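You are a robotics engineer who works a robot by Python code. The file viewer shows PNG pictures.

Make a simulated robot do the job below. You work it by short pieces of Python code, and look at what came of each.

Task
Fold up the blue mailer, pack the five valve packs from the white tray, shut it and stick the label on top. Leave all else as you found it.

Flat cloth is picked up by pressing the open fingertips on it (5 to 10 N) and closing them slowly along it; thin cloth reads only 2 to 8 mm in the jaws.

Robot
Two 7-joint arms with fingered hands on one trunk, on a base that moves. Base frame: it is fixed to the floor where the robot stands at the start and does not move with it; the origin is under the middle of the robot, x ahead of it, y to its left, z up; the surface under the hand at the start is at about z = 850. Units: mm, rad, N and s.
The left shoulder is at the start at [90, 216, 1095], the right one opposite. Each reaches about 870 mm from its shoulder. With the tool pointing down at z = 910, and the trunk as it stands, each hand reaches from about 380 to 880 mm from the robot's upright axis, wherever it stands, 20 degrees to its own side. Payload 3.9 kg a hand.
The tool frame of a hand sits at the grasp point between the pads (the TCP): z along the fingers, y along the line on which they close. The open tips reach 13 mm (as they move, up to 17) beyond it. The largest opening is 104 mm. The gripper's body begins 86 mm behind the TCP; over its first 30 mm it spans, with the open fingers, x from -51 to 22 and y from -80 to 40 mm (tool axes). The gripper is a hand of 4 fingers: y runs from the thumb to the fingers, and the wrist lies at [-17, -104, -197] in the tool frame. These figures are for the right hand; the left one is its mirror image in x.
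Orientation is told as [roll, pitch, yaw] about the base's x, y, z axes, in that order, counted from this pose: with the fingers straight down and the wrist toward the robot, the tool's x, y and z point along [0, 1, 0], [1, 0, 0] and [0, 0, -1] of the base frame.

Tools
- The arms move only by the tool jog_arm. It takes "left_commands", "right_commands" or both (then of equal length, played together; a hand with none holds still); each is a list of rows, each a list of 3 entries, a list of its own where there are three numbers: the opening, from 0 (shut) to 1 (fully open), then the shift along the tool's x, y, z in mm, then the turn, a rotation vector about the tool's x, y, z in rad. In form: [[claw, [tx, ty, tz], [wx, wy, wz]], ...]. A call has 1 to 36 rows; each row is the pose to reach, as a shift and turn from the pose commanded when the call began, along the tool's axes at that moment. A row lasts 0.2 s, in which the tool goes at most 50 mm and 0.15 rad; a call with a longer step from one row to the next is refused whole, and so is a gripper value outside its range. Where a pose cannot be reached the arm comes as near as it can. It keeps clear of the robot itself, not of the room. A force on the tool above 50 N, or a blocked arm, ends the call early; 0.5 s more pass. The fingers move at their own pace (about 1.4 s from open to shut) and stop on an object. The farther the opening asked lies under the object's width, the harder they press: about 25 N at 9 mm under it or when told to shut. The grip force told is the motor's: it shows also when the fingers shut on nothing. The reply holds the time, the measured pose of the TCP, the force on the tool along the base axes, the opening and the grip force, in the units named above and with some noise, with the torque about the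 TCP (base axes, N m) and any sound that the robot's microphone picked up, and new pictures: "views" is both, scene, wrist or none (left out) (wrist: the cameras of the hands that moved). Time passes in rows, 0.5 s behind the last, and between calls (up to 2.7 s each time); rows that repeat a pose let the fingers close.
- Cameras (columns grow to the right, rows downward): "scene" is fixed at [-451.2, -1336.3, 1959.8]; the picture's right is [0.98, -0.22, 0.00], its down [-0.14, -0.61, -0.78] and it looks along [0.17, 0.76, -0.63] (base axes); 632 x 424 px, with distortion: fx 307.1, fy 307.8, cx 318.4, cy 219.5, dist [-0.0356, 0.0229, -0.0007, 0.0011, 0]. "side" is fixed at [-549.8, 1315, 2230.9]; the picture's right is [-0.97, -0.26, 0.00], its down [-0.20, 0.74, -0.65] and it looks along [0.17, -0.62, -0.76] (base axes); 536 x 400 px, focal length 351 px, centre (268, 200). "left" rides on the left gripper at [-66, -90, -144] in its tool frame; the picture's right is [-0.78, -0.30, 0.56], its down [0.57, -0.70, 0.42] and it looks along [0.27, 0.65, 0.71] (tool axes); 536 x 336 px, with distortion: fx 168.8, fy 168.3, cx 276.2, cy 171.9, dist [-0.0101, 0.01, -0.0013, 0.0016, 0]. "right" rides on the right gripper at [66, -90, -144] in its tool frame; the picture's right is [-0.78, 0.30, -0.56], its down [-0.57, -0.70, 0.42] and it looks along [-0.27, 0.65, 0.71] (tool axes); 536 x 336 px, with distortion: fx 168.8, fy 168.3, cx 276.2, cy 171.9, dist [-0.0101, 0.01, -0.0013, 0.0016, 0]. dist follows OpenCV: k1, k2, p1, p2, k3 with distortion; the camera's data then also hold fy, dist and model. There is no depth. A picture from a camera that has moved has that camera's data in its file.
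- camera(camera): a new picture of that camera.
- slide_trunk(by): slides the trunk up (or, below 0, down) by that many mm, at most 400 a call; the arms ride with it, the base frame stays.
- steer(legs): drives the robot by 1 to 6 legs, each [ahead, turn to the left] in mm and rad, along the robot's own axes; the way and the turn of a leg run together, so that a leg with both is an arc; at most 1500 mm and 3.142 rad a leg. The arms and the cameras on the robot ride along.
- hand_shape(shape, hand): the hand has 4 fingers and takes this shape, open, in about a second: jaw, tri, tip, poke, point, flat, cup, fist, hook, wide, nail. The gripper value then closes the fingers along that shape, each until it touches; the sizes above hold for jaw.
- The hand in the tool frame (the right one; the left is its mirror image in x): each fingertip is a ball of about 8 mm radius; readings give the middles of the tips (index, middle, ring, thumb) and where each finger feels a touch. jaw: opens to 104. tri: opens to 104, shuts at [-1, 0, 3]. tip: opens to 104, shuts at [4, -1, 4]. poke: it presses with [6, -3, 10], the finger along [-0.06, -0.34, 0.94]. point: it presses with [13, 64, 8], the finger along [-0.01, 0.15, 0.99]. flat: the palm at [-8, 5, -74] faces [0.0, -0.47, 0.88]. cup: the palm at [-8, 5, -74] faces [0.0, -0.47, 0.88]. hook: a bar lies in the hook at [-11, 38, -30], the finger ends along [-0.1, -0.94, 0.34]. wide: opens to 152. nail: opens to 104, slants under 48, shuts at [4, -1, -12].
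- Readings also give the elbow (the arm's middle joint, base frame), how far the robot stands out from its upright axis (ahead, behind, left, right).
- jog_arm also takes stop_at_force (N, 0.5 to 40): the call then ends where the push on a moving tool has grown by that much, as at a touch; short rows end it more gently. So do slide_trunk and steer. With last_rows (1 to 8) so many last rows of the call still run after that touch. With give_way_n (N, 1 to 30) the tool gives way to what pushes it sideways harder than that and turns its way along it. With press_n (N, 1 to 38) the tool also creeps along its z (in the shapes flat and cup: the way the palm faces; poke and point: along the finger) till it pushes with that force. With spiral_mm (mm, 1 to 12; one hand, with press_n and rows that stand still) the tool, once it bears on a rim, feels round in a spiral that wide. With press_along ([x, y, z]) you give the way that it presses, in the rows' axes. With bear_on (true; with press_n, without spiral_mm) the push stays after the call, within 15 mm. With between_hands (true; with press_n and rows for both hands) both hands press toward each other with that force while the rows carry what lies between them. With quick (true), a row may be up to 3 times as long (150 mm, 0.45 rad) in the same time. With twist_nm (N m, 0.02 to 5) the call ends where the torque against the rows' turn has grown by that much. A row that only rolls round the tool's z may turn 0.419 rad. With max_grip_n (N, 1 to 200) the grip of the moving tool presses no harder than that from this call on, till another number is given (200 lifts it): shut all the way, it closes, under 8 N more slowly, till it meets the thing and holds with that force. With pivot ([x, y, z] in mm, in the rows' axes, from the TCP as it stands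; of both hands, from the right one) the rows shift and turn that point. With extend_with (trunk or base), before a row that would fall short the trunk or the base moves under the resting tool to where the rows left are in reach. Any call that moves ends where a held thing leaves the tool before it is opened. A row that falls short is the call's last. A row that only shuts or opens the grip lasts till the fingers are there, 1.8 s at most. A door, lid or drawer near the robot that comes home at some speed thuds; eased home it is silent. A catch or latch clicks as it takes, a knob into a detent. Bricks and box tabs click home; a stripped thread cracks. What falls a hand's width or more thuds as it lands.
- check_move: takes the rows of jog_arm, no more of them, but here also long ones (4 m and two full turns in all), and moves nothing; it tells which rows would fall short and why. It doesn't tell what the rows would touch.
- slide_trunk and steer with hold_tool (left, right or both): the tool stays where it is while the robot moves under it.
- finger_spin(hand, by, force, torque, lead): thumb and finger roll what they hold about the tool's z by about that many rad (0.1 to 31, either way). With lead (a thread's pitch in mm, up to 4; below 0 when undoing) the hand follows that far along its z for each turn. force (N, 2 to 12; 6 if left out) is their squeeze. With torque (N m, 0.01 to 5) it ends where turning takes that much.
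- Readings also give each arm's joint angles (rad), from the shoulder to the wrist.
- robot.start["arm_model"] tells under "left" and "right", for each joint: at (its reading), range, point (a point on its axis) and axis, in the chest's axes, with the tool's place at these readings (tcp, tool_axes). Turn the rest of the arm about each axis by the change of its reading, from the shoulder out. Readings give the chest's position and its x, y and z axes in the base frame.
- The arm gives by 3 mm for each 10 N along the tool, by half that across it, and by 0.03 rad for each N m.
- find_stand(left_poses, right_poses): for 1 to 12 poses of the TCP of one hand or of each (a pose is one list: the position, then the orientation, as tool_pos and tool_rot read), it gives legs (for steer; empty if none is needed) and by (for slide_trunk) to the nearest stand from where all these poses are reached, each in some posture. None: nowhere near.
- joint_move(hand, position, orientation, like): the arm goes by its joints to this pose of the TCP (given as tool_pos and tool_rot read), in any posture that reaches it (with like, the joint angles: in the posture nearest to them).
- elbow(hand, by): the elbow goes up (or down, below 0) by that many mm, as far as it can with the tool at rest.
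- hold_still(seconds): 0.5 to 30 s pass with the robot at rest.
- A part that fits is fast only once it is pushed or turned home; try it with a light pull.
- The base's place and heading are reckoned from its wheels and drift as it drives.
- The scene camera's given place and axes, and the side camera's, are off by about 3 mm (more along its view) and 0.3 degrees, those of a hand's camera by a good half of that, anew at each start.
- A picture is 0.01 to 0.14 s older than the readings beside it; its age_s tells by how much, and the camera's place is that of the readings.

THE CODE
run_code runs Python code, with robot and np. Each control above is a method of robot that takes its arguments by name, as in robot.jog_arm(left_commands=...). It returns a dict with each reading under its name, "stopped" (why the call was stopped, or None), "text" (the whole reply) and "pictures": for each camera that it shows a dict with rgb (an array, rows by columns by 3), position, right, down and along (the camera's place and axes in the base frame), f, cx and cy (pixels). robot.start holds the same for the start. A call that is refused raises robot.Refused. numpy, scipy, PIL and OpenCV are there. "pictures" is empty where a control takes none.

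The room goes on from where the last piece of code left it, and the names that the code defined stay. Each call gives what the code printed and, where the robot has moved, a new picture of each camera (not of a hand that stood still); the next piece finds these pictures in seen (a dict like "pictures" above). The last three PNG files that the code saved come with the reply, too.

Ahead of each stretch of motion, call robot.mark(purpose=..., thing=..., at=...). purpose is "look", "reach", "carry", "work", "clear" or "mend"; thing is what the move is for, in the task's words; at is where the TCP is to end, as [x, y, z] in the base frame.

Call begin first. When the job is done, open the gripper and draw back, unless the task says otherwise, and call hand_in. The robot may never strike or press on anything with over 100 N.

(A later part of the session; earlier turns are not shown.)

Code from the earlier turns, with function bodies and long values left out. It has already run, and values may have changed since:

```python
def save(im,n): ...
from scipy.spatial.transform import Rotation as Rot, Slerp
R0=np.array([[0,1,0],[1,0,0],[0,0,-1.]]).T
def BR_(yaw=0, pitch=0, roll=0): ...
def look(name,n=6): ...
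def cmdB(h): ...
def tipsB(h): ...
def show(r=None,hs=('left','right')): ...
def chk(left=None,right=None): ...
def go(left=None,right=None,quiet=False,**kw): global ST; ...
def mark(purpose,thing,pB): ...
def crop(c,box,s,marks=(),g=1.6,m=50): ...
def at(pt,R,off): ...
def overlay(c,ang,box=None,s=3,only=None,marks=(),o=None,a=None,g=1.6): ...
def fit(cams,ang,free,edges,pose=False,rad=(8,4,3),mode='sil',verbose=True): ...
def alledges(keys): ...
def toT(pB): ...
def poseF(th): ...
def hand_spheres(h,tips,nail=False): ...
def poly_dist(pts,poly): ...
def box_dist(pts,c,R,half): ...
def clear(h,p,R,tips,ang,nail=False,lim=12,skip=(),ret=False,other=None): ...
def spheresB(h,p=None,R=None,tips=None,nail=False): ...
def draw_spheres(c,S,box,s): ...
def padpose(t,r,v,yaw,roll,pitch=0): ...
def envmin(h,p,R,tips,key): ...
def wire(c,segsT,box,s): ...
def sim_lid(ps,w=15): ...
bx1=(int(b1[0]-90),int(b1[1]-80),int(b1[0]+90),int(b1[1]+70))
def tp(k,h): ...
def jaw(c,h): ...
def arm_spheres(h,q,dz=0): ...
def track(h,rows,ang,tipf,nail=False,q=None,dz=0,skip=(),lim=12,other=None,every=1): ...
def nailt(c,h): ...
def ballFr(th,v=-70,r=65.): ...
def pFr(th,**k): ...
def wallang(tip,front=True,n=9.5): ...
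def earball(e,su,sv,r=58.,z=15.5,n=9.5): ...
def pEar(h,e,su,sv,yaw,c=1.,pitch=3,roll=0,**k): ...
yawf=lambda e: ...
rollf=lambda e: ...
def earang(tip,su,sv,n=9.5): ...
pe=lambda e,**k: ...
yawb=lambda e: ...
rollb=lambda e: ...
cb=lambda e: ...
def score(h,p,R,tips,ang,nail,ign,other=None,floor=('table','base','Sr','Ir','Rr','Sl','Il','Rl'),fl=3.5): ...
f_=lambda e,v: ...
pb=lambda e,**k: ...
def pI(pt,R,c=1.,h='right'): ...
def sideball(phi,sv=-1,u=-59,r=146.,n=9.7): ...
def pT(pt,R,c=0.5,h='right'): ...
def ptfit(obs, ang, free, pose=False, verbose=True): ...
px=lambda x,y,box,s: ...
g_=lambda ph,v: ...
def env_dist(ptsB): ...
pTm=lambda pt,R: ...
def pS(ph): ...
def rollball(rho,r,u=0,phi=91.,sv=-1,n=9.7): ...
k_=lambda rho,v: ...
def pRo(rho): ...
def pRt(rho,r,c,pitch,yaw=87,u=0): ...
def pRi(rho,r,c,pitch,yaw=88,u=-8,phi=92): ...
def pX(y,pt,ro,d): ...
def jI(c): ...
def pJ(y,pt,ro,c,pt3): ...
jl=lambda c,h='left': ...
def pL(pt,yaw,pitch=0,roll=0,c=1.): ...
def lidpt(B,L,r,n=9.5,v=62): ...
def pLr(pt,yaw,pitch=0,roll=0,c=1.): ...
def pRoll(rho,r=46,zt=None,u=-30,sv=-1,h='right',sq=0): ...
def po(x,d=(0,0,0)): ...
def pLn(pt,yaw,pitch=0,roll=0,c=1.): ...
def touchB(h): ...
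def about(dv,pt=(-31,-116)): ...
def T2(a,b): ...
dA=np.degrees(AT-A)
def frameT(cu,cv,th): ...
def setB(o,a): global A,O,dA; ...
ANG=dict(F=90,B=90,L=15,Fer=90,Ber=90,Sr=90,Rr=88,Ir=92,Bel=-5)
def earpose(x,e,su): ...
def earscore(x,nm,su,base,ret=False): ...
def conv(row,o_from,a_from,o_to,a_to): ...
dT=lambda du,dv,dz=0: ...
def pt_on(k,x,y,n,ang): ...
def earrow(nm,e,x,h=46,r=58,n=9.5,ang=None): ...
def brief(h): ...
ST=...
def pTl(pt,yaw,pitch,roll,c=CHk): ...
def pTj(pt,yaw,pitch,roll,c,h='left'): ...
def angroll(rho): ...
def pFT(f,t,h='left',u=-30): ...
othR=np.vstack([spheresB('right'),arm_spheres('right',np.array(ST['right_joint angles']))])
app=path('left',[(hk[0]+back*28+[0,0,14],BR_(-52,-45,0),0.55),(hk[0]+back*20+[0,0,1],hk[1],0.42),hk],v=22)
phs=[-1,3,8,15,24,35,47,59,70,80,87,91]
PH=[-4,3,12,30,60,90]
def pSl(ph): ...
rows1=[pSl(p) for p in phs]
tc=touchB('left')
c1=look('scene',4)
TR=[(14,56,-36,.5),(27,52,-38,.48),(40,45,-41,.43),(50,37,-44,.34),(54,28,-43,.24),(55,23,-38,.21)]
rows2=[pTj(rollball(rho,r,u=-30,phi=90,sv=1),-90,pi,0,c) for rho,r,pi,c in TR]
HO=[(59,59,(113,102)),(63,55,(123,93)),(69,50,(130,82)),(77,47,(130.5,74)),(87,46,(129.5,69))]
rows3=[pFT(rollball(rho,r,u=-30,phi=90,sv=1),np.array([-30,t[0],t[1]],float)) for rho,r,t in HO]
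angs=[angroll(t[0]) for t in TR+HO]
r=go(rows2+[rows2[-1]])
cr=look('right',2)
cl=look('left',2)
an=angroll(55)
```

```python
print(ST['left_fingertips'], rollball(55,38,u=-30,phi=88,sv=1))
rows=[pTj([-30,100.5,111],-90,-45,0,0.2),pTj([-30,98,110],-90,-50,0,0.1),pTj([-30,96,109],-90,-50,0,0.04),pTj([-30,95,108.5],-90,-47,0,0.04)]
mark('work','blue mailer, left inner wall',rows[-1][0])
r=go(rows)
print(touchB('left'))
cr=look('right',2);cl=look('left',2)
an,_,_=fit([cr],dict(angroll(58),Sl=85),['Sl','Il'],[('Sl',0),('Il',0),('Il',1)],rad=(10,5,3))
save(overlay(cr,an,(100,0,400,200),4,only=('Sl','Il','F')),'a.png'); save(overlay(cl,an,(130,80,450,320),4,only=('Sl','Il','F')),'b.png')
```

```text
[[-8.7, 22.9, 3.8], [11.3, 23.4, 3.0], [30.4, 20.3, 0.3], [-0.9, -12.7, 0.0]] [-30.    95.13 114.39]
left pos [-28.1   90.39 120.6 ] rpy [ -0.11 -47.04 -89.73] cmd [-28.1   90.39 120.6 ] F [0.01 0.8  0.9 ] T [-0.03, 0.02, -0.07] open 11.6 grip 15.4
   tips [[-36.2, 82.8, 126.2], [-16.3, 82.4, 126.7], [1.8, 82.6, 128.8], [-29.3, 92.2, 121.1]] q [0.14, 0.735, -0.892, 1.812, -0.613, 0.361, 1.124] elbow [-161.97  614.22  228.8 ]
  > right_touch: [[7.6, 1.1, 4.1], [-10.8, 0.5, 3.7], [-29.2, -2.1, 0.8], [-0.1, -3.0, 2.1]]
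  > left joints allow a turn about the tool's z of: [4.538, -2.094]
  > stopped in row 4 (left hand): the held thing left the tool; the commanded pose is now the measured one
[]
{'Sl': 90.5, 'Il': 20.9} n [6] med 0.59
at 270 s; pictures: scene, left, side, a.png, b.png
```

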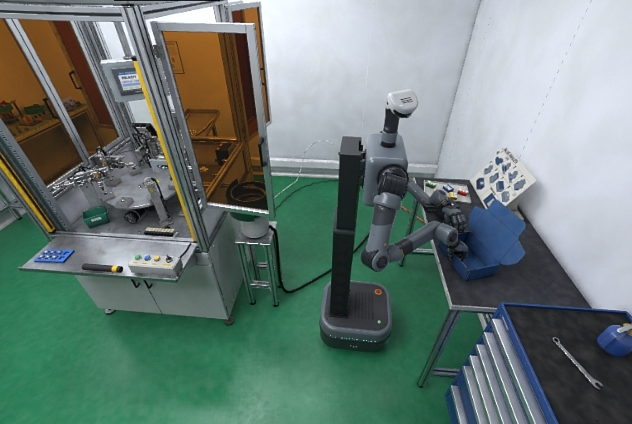

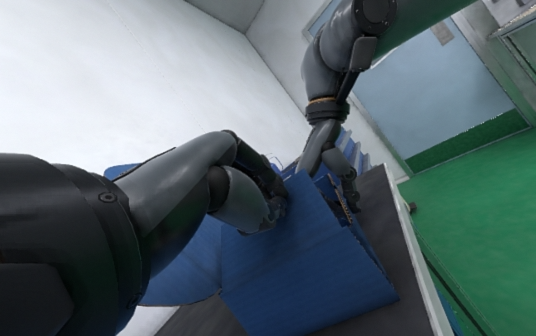

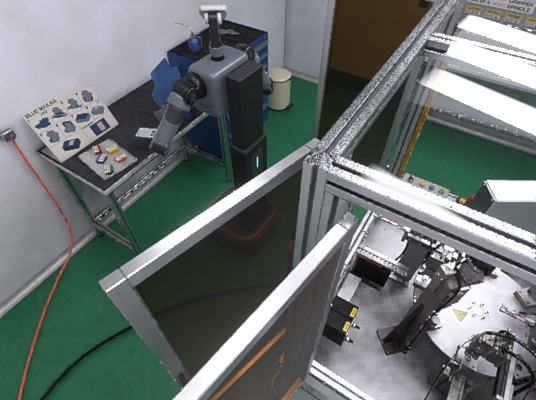

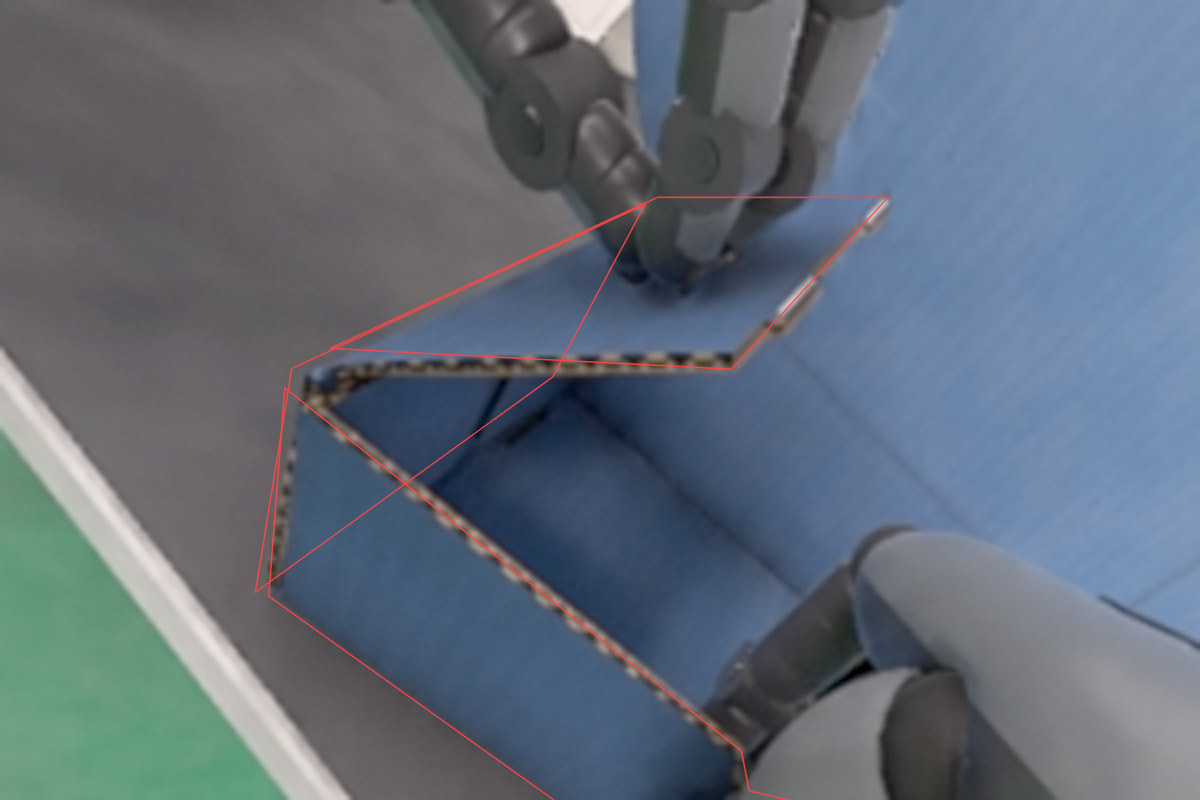

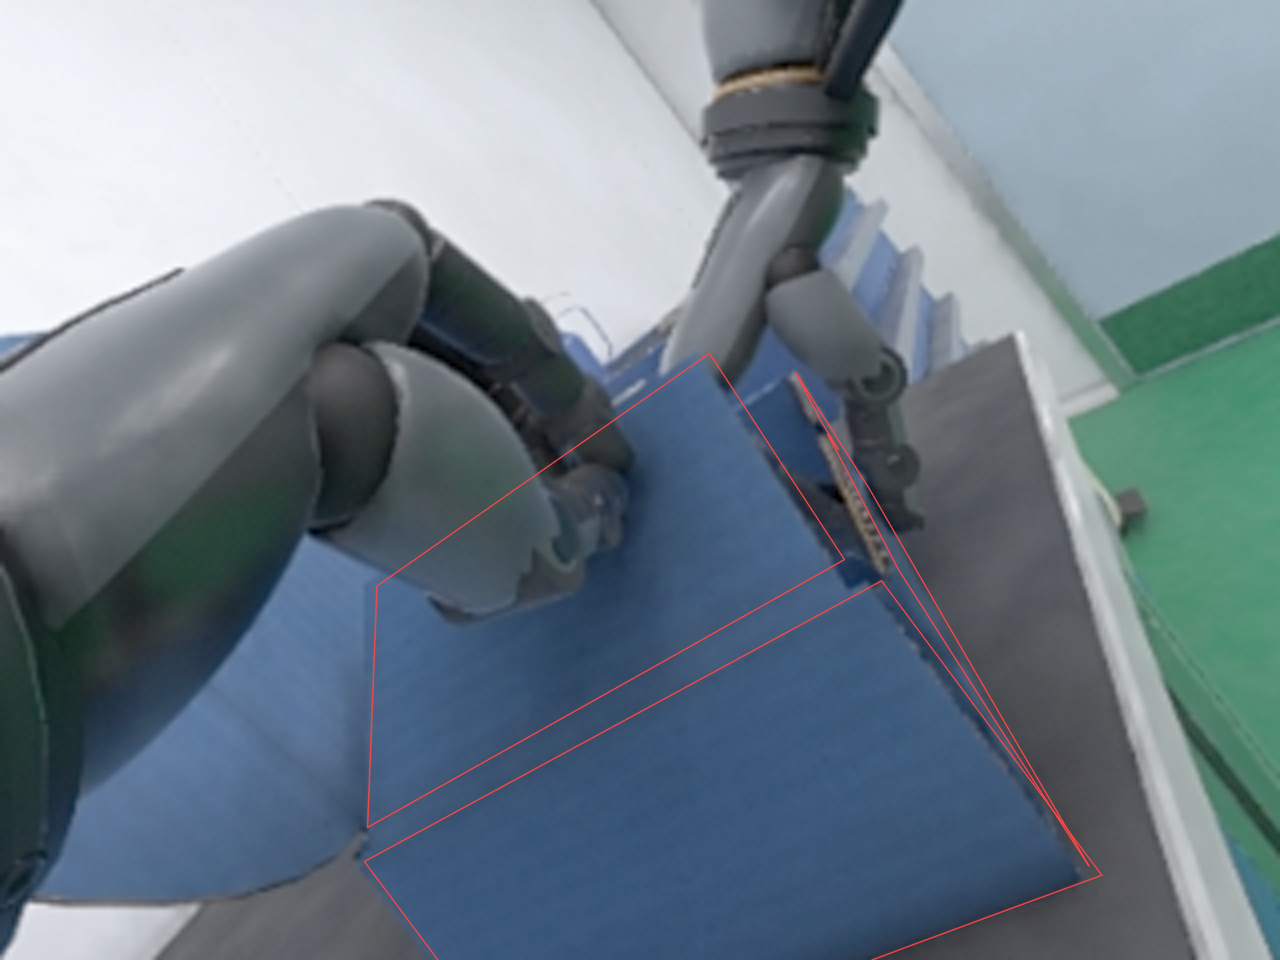

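```python
c1=look('scene');c2=look('side')
an2,o,a=fit([cr,c1,c2],dict(an,Sl=90),['L','B','F'],alledges(['L','T','Dr','F','Sr'])+[('Sl',0)],pose=True,rad=(5,3,3))
setB(o,a); print(toT(np.zeros(3)),-dA)
HO=[(53,52,(101,116)),(56,52,(110,108)),(60,51,(119,99)),(65,50,(127,89)),(71,49,(131,79)),(79,47,(130,73)),(88,46,(129,69))]
rows3=[pFT(rollball(rho,r,u=-29,phi=90,sv=1),np.array([-29,t[0],t[1]],float)) for rho,r,t in HO]
angs=[angroll(t[0]) for t in HO]
print(cmdB('left')[0],[round(r[2],2) for r in rows3],[int(Rot.from_matrix(r[1]@R0.T).as_euler('xyz',degrees=True)[1]) for r in rows3])
track('left',rows3,lambda i:angs[i],jaw,lim=8,other=othR,skip=('Fel','Bel'))
```

```text
{'L': -7.3, 'B': 83.7, 'F': 85.8} n [53, 80, 35] med 0.32 ('pose', array([ 0.39, -2.38]), np.float64(-0.34))
[-61.28 -42.29   0.  ] 18.02957922564248
[-29.04  92.6  120.6 ] [np.float64(0.04), np.float64(0.16), np.float64(0.28), np.float64(0.4), np.float64(0.47), np.float64(0.47), np.float64(0.47)] [-18, -22, -23, -25, -26, -25, -22]
0 [-29.  92. 123.] q [ 1.2  1.  -1.8  2.  -0.5 -0.1  1.7]   | index_tip/Il:-0 middle_tip/Il:-0 ring_tip/Il:4 thumb_tip/Il:7 middle/Il:7
1 [-29.  96. 118.] q [ 1.   1.  -1.7  2.  -0.6 -0.1  1.7]   | middle_tip/Il:-0 index_tip/Il:-0 ring_tip/Il:4 thumb_tip/Il:7
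2 [-29. 100. 111.] q [ 0.9  1.  -1.6  2.  -0.6 -0.   1.7]   | middle_tip/Il:-0 index_tip/Il:0 ring_tip/Il:4 thumb_tip/Il:6 thumb_tip/Rl:7
3 [-29. 102. 104.] q [ 0.8  1.  -1.5  1.9 -0.7  0.   1.6]   | middle_tip/Il:-0 index_tip/Il:0 thumb_tip/Rl:3 thumb_tip/Il:4 ring_tip/Il:4 thumb_tip/Sl:5
4 [-29. 103.  97.] q [ 0.7  1.  -1.4  1.9 -0.7  0.   1.6]   | middle_tip/Il:-0 index_tip/Il:0 thumb_tip/Rl:2 thumb_tip/Sl:2 ring_tip/Il:4 thumb_tip/Il:6
5 [-29. 102.  90.] q [ 0.7  1.  -1.4  1.9 -0.7  0.   1.6]   | middle_tip/Il:-0 index_tip/Il:0 thumb_tip/Sl:1 thumb_tip/Rl:2 ring_tip/Il:4 thumb_tip/Il:8
6 [-29. 101.  85.] q [ 0.9  1.  -1.6  1.9 -0.7 -0.   1.7]   | middle_tip/Il:-0 index_tip/Il:-0 thumb_tip/Sl:0 thumb_tip/Rl:2 ring_tip/Il:4
at 270 s; pictures: none, as the robot has not moved
```

```python
def pFj(f,pitch,c,yaw=-90,h='left'):
    R=BR_(yaw,pitch,0); j=jaw(c,h); off=np.array([0,j[1][1],j[1][2]]); return (at(f,R,off),R,c)
rb=lambda rho,r:rollball(rho,r,u=-29,phi=90,sv=1)
rows3=[pFj(rb(52,52),-40,0.04),pFj(rb(55,52),-32.5,0.07),pFj(rb(57,52),-26,0.17)]+rows3[2:]
angs=[angroll(x) for x in (52,55,57,60,65,71,79,88)]
track('left',rows3,lambda i:angs[i],jaw,lim=8,other=othR,skip=('Fel','Bel'))
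mark('work','blue mailer, left inner wall',rows3[-1][0])
r=go(rows3)
print(touchB('left'))
cr=look('right',2);cl=look('left',2)
an=angroll(88)
save(overlay(cr,an,(100,0,400,200),4,only=('Sl','Il','F')),'a.png'); save(overlay(cl,an,(130,80,450,320),4,only=('Sl','Il','F')),'b.png')
```

```text
0 [-29.  92. 120.] q [ 0.3  0.9 -1.   1.9 -0.7  0.2  1.3]   | thumb_tip/Il:0 index_tip/Il:0 middle_tip/Il:0 ring_tip/Il:4
1 [-29.  92. 119.] q [ 0.6  1.  -1.2  1.9 -0.7  0.1  1.5]   | middle_tip/Il:0 index_tip/Il:0 thumb_tip/Il:2 ring_tip/Il:4
2 [-29.  95. 116.] q [ 0.8  1.  -1.5  1.9 -0.7 -0.   1.7]   | middle_tip/Il:0 index_tip/Il:0 ring_tip/Il:4 thumb_tip/Il:5
3 [-29. 100. 111.] q [ 0.9  1.  -1.6  1.9 -0.7 -0.   1.7]   | middle_tip/Il:-0 index_tip/Il:0 ring_tip/Il:4 thumb_tip/Il:6 thumb_tip/Rl:7
4 [-29. 102. 104.] q [ 0.8  1.  -1.5  1.9 -0.7  0.   1.7]   | middle_tip/Il:-0 index_tip/Il:0 thumb_tip/Rl:3 thumb_tip/Il:4 ring_tip/Il:4 thumb_tip/Sl:5
5 [-29. 103.  97.] q [ 0.7  1.  -1.4  1.9 -0.7  0.   1.6]   | middle_tip/Il:-0 index_tip/Il:0 thumb_tip/Rl:2 thumb_tip/Sl:2 ring_tip/Il:4 thumb_tip/Il:6
6 [-29. 102.  90.] q [ 0.7  1.  -1.4  1.9 -0.7  0.   1.6]   | middle_tip/Il:-0 index_tip/Il:0 thumb_tip/Sl:1 thumb_tip/Rl:2 ring_tip/Il:4 thumb_tip/Il:8
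7 [-29. 101.  85.] q [ 0.9  1.  -1.6  1.9 -0.7 -0.   1.7]   | middle_tip/Il:-0 index_tip/Il:-0 thumb_tip/Sl:0 thumb_tip/Rl:2 ring_tip/Il:4
left pos [-28.94 102.4   84.  ] rpy [  0.06 -23.09 -89.97] cmd [-29.   100.6   84.65] F [-0.49  0.61  2.1 ] T [-0.04, 0.01, 0.02] open 50.3 grip 0.1
   tips [[-40.0, 70.5, 92.7], [-17.6, 67.7, 94.2], [3.3, 73.1, 95.6], [-29.8, 131.6, 68.6]] q [0.833, 0.997, -1.552, 1.888, -0.642, -0.012, 1.627] elbow [-29.04 591.93 353.4 ]
  > left_touch: [[-13.9, 35.4, 13.2], -, -, -]
  > right_touch: [[7.9, 1.4, 3.7], [-10.7, -0.2, 3.6], [-29.0, -2.5, -0.3], [0.6, -3.7, 2.0]]
  > left joints allow a turn about the tool's z of: [5.061, -2.618]
[[-42.8, 64.6, 85.7], None, None, None]
at 272 s; pictures: scene, left, side, a.png, b.png
```

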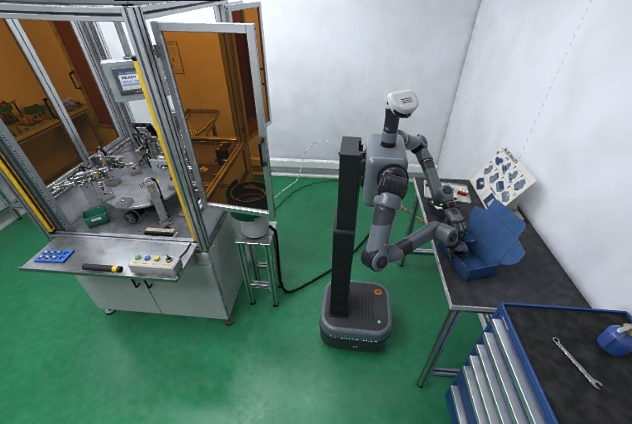

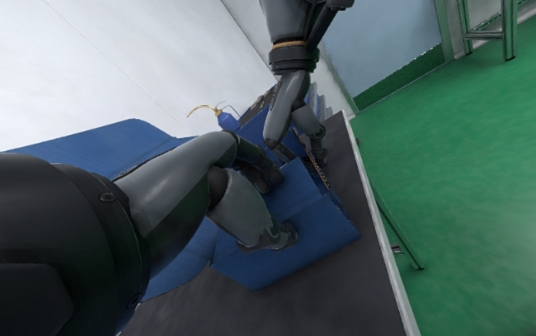

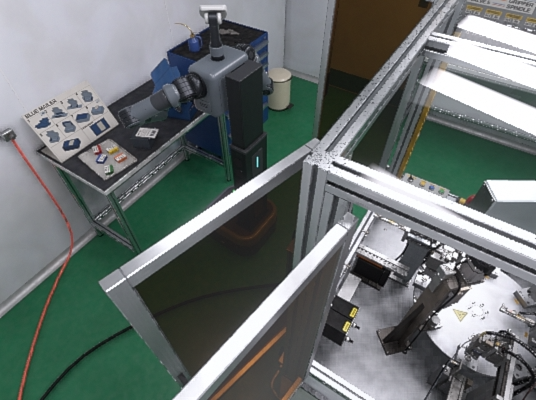

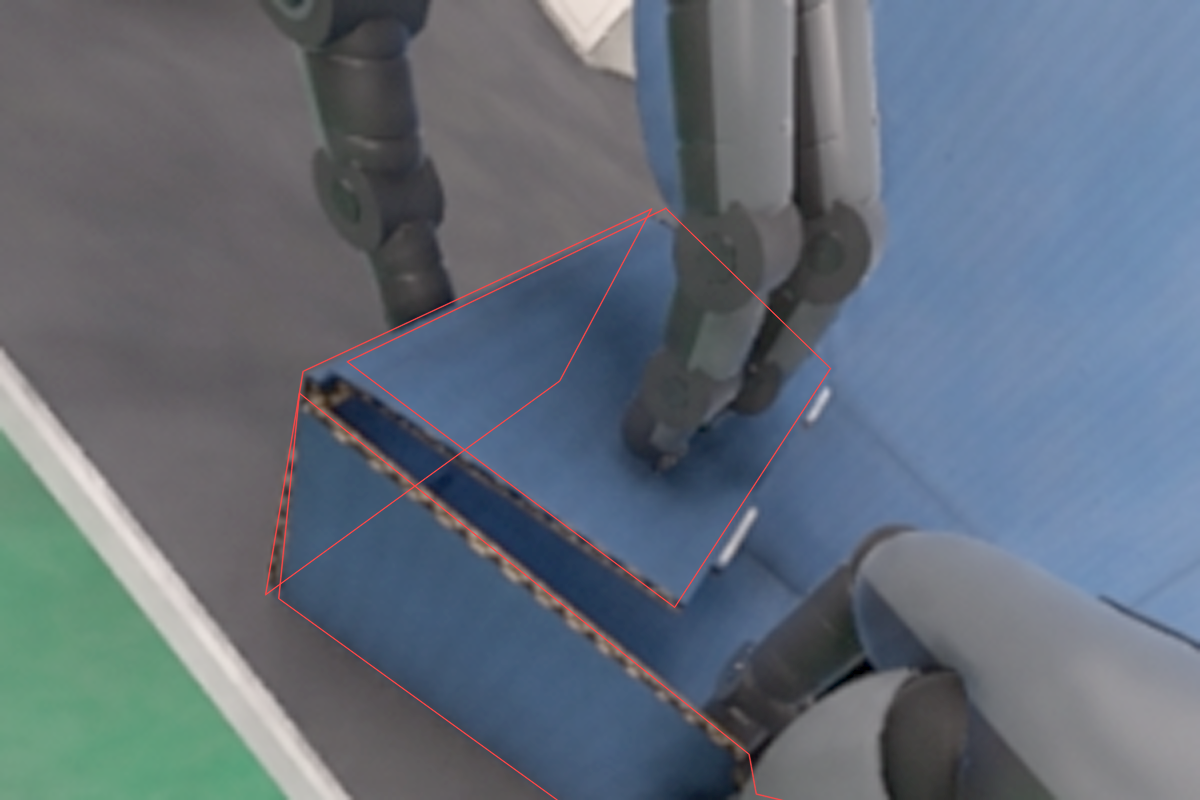

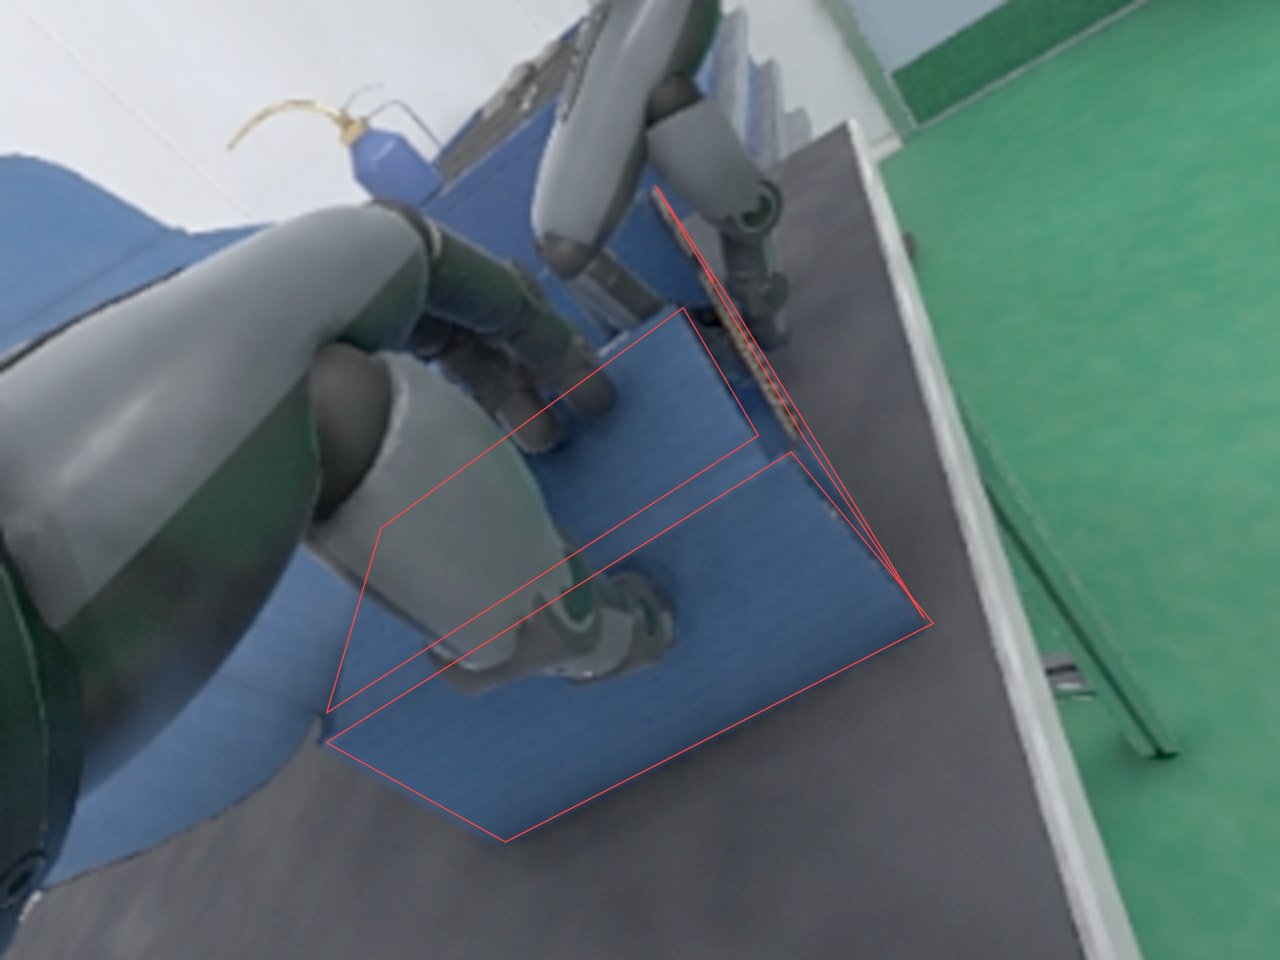

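```python
def pRl(rho,r=46,u=-29,tv=128.):
    zt=np.interp(rho,[90,120,150,178],[68,58,44,33]); return pFT(rollball(rho,r,u=u,phi=90,sv=1),np.array([u,tv,zt]))
RH=[96,106,117,128,139,150]
rows4=[pRl(x) for x in RH]
print([round(r[2],2) for r in rows4],[int(Rot.from_matrix(r[1]@R0.T).as_euler('xyz',degrees=True)[1]) for r in rows4])
mark('work','blue mailer, left inner wall',pRl(176)[0])
r=go(rows4)
print(touchB('left'))
cr=look('right',2);cl=look('left',2)
an=angroll(150)
save(overlay(cr,an,(100,0,400,200),4,only=('Sl','Il','F')),'a.png'); save(overlay(cl,an,(130,80,450,320),4,only=('Sl','Il','F')),'b.png')
```

```text
[np.float64(0.46), np.float64(0.45), np.float64(0.42), np.float64(0.39), np.float64(0.34), np.float64(0.29)] [-19, -14, -9, -5, -2, 0]
left pos [-29.42 104.5   48.4 ] rpy [ -0.06  -0.86 -89.97] cmd [-29.   104.94  47.66] F [-0.31 -0.5   3.  ] T [-0.06, 0.0, 0.0] open 37.9 grip 7.1
   tips [[-38.1, 80.0, 45.6], [-18.6, 76.3, 43.9], [3.2, 80.4, 47.5], [-30.1, 128.3, 46.1]] q [1.559, 0.73, -2.236, 1.861, -0.234, -0.166, 1.815] elbow [ 25.08 456.37 480.9 ]
  > left_touch: [[-9.0, 19.9, 7.6], -, [31.5, 18.8, 5.3], [0.0, -16.2, 1.8]]
  > right_touch: [[7.6, 1.6, 4.7], [-10.5, 0.2, 4.6], [-29.2, -2.0, 0.6], [0.0, -2.5, 2.1]]
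  > left joints allow a turn about the tool's z of: [3.84, -2.094]
[[-38.4, 84.5, 41.1], None, [2.1, 85.6, 43.4], [-29.4, 120.7, 46.4]]
at 274 s; pictures: scene, left, side, a.png, b.png
```

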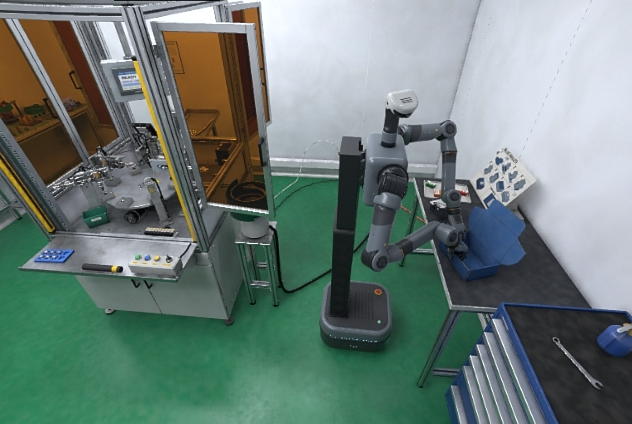

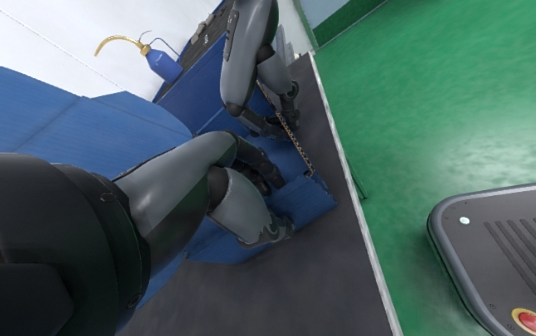

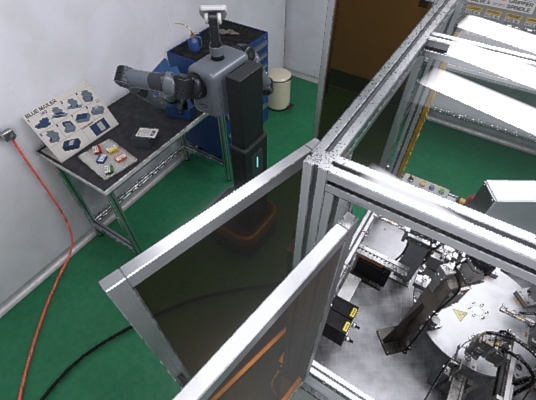

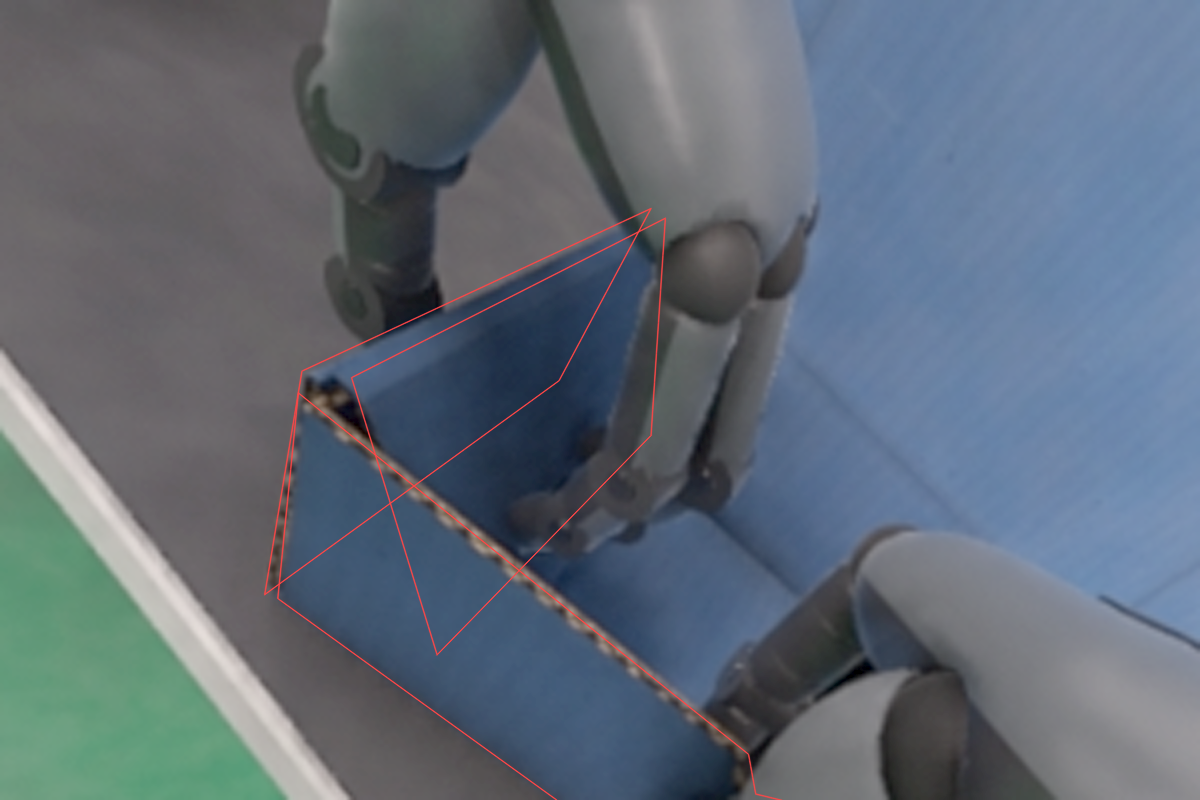

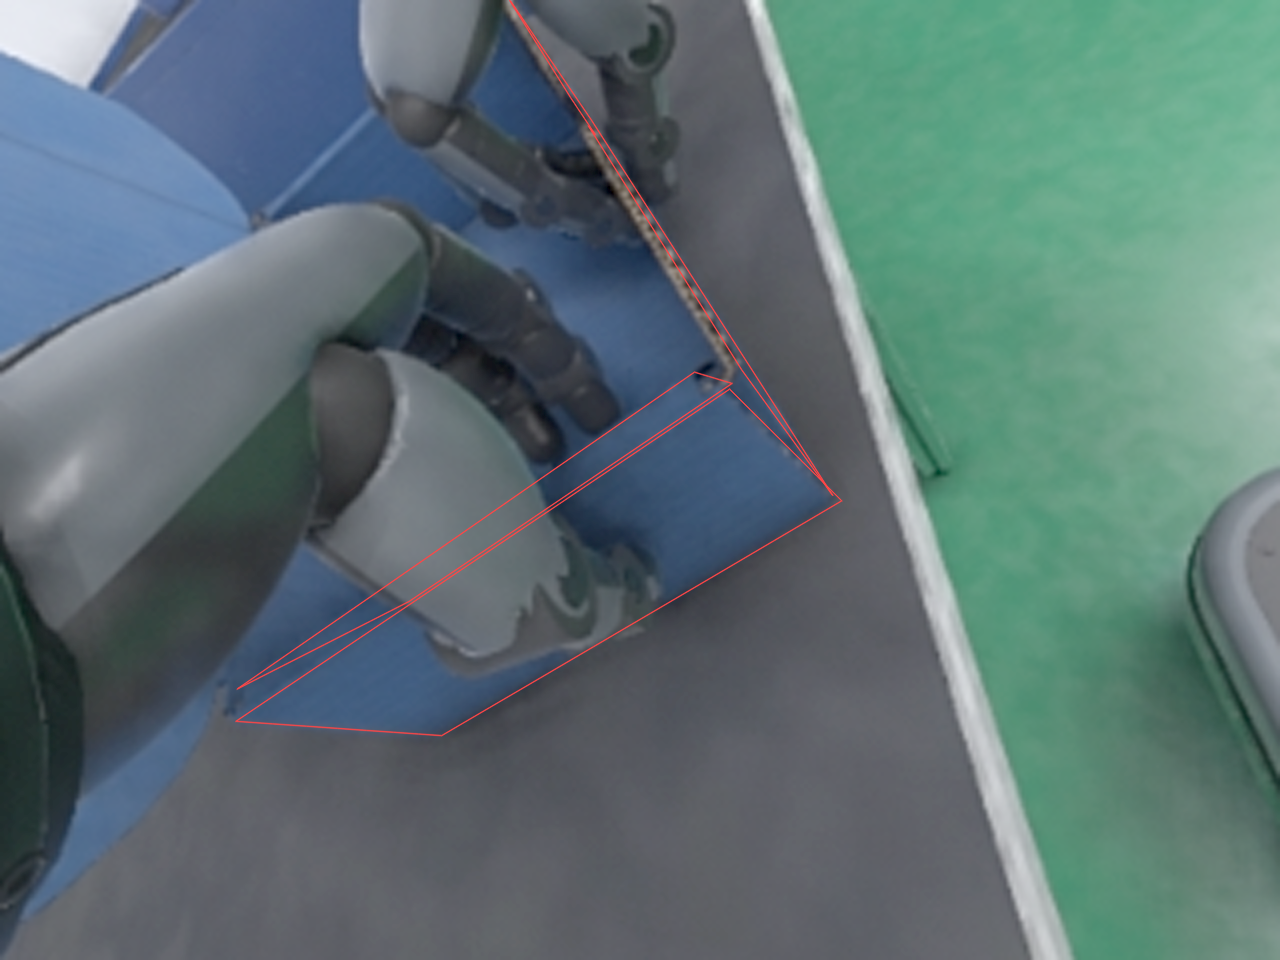

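```python
rows5=[pRl(x) for x in (159,167,175)]+[(np.array([-29,116.5,34.]),BR_(-90),0.),(np.array([-29,116.5,32.]),BR_(-90),0.),(np.array([-29,116.5,30.]),BR_(-90),0.)]
mark('work','blue mailer, left inner wall',rows5[-1][0])
r=go(rows5); show(hs=('right',))
print(touchB('left'))
cr=look('right',4);cl=look('left',4)
an=angroll(180)
save(overlay(cr,an,(130,30,330,170),6,only=('Sl','Il','F')),'a.png'); save(overlay(cl,an,(200,100,400,260),5,only=('Sl','F')),'b.png')
```

```text
left pos [-30.01 114.81  37.  ] rpy [  0.4   -0.69 -89.74] cmd [-29.  116.5  30. ] F [-2.61 -0.77 18.  ] T [-0.15, 0.01, -0.01] open 26.6 grip 15.6
   tips [[-38.5, 96.0, 34.1], [-18.9, 94.5, 34.6], [1.4, 95.0, 38.0], [-30.3, 128.9, 35.8]] q [1.524, 0.737, -2.238, 1.836, -0.323, -0.162, 1.869] elbow [ 27.58 466.84 475.2 ]
  > left_touch: [[-8.5, 14.6, 4.6], [11.0, 14.9, 4.0], [30.5, 13.3, 2.2], [-0.2, -8.2, 0.9]]
  > right_touch: [[8.0, 1.4, 4.3], [-10.7, 0.3, 4.3], [-28.4, -2.1, 0.4], [-0.2, -2.8, 1.3]]
  > left joints allow a turn about the tool's z of: [3.84, -2.094]
right pos [-78.89   0.2   37.1 ] rpy [-0.06 -0.11  3.77] cmd [-78.33   0.17  34.5 ] F [ 2.39 -1.02  0.1 ] T [-0.04, -0.05, -0.04] open 0.0 grip 16.2
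   tips [[-73.6, 8.3, 32.7], [-72.4, -10.9, 33.0], [-72.2, -28.8, 37.1], [-86.8, -0.7, 34.8]] q [-0.239, 0.565, -0.545, 2.22, 0.168, -1.07, 0.295] elbow [-523.2   -66.76  208.5 ]
  > left_touch: [[-8.5, 14.6, 4.6], [11.0, 14.9, 4.0], [30.5, 13.3, 2.2], [-0.2, -8.2, 0.9]]
  > right_touch: [[8.0, 1.4, 4.3], [-10.7, 0.3, 4.3], [-28.4, -2.1, 0.4], [-0.2, -2.8, 1.3]]
  > left joints allow a turn about the tool's z of: [3.84, -2.094]
[[-38.4, 100.1, 32.5], [-18.9, 99.9, 33.3], [0.6, 101.6, 35.2], [-30.2, 123.0, 36.0]]
at 276 s; pictures: scene, left, side, a.png, b.png
```

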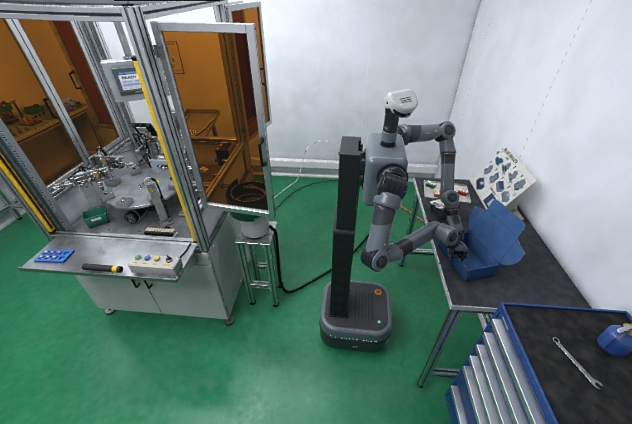

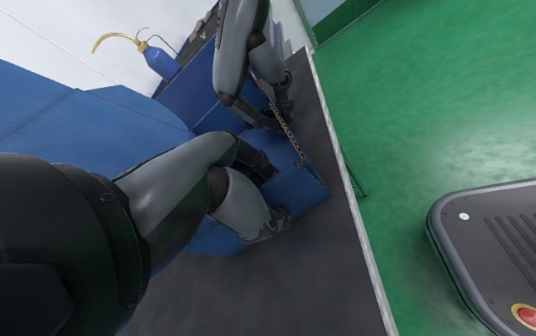

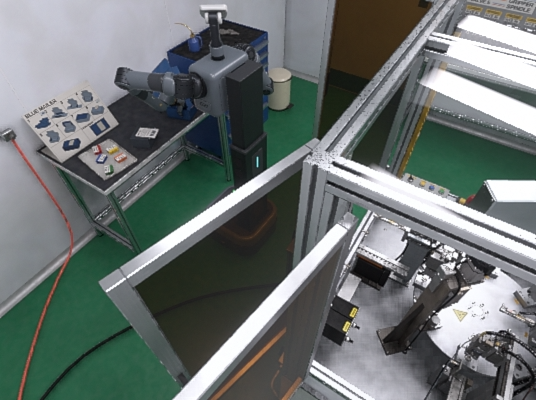

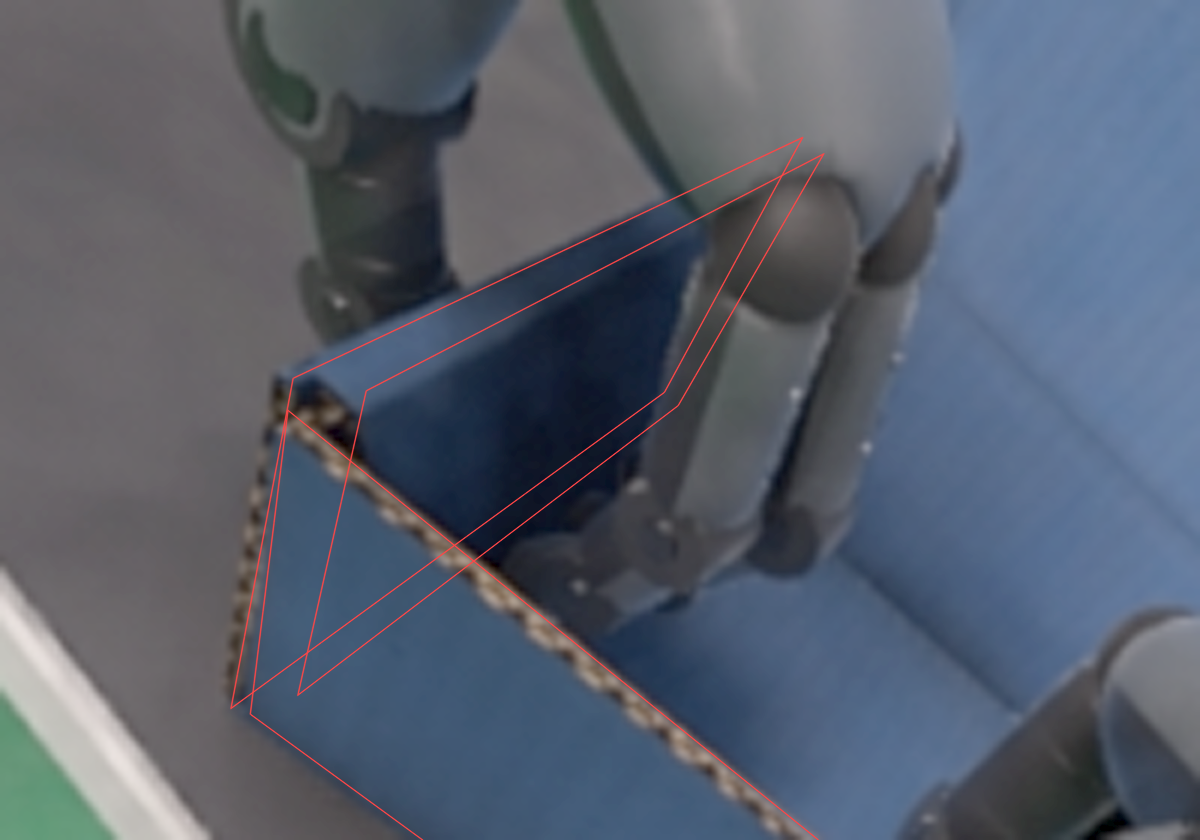

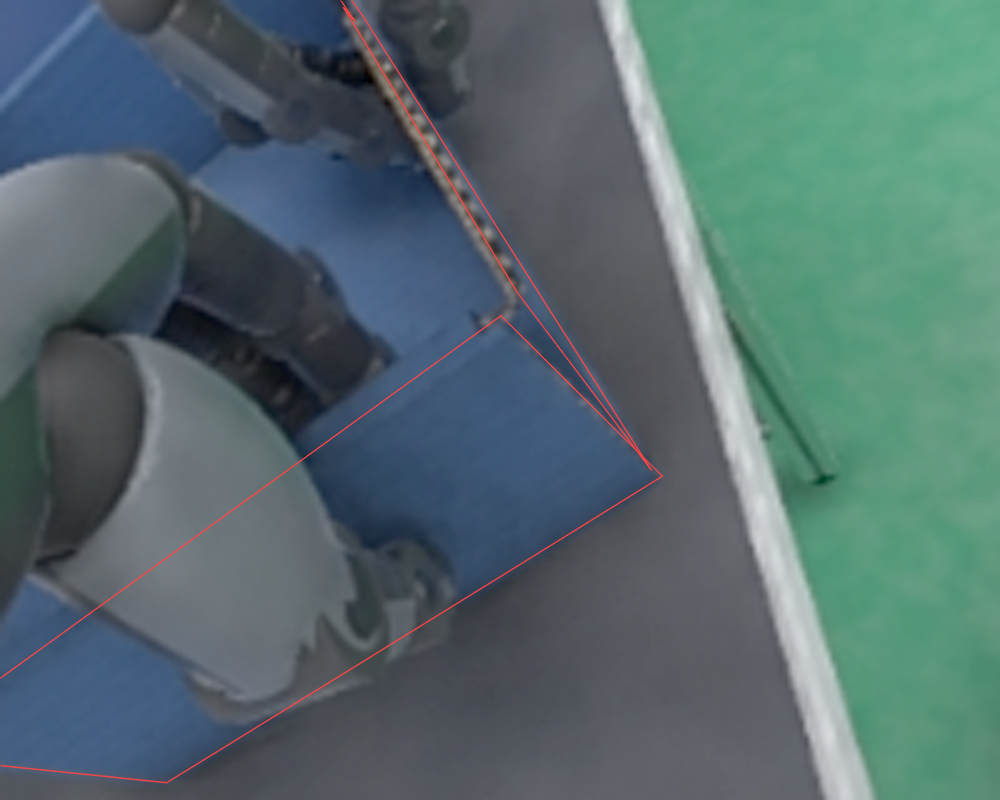

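```python
p,R=cmdB('left')
rows=[(p+[0,0,4],R,0.),(p+[0,0,7.5],R,0.),(p+[0,0.5,9],R,0.),(p+[0,0.5,9],R,0.)]
mark('work','blue mailer, left inner wall',rows[-1][0])
r=go(rows); show(hs=('right',))
print(touchB('left'))
cr=look('right',4);cl=look('left',4)
an=angroll(180)
save(overlay(cr,an,(130,30,330,170),6,only=('Sl','Il','F')),'a.png'); save(overlay(cl,an,(200,100,400,260),5,only=('Sl','F')),'b.png')
```

```text
left pos [-28.3  116.49  38.8 ] rpy [  0.17  -0.46 -89.91] cmd [-29. 117.  39.] F [-1.24 -4.19  1.8 ] T [-0.08, 0.0, -0.03] open 25.5 grip 15.9
   tips [[-36.9, 96.2, 35.8], [-16.9, 95.5, 35.6], [3.0, 96.5, 39.6], [-28.5, 130.6, 37.7]] q [1.536, 0.74, -2.246, 1.847, -0.316, -0.161, 1.869] elbow [ 24.83 461.87 477.  ]
  > left_touch: [[-8.9, 15.1, 4.7], [11.0, 15.2, 5.2], [30.8, 14.2, 2.2], [0.4, -8.1, 0.9]]
  > right_touch: [[7.7, 1.3, 4.7], [-11.0, -0.2, 3.7], [-29.2, -2.4, 0.0], [0.8, -3.0, 2.4]]
  > left joints allow a turn about the tool's z of: [4.887, -2.269]
right pos [-77.69   0.09  36.6 ] rpy [ 0.06 -0.11  3.77] cmd [-78.33   0.17  34.5 ] F [ 1.13  2.79 -0.2 ] T [0.04, -0.02, -0.03] open 0.0 grip 16.3
   tips [[-72.4, 8.2, 32.2], [-71.2, -11.0, 32.5], [-71.0, -28.9, 36.6], [-86.2, 0.9, 34.1]] q [-0.239, 0.565, -0.545, 2.224, 0.169, -1.072, 0.295] elbow [-523.2   -66.76  208.5 ]
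  > left_touch: [[-8.9, 15.1, 4.7], [11.0, 15.2, 5.2], [30.8, 14.2, 2.2], [0.4, -8.1, 0.9]]
  > right_touch: [[7.7, 1.3, 4.7], [-11.0, -0.2, 3.7], [-29.2, -2.4, 0.0], [0.8, -3.0, 2.4]]
  > left joints allow a turn about the tool's z of: [4.887, -2.269]
[[-37.2, 101.3, 34.2], [-17.3, 101.3, 33.8], [2.5, 102.3, 36.8], [-27.9, 124.6, 37.8]]
at 276 s; pictures: scene, side, a.png, b.png
```

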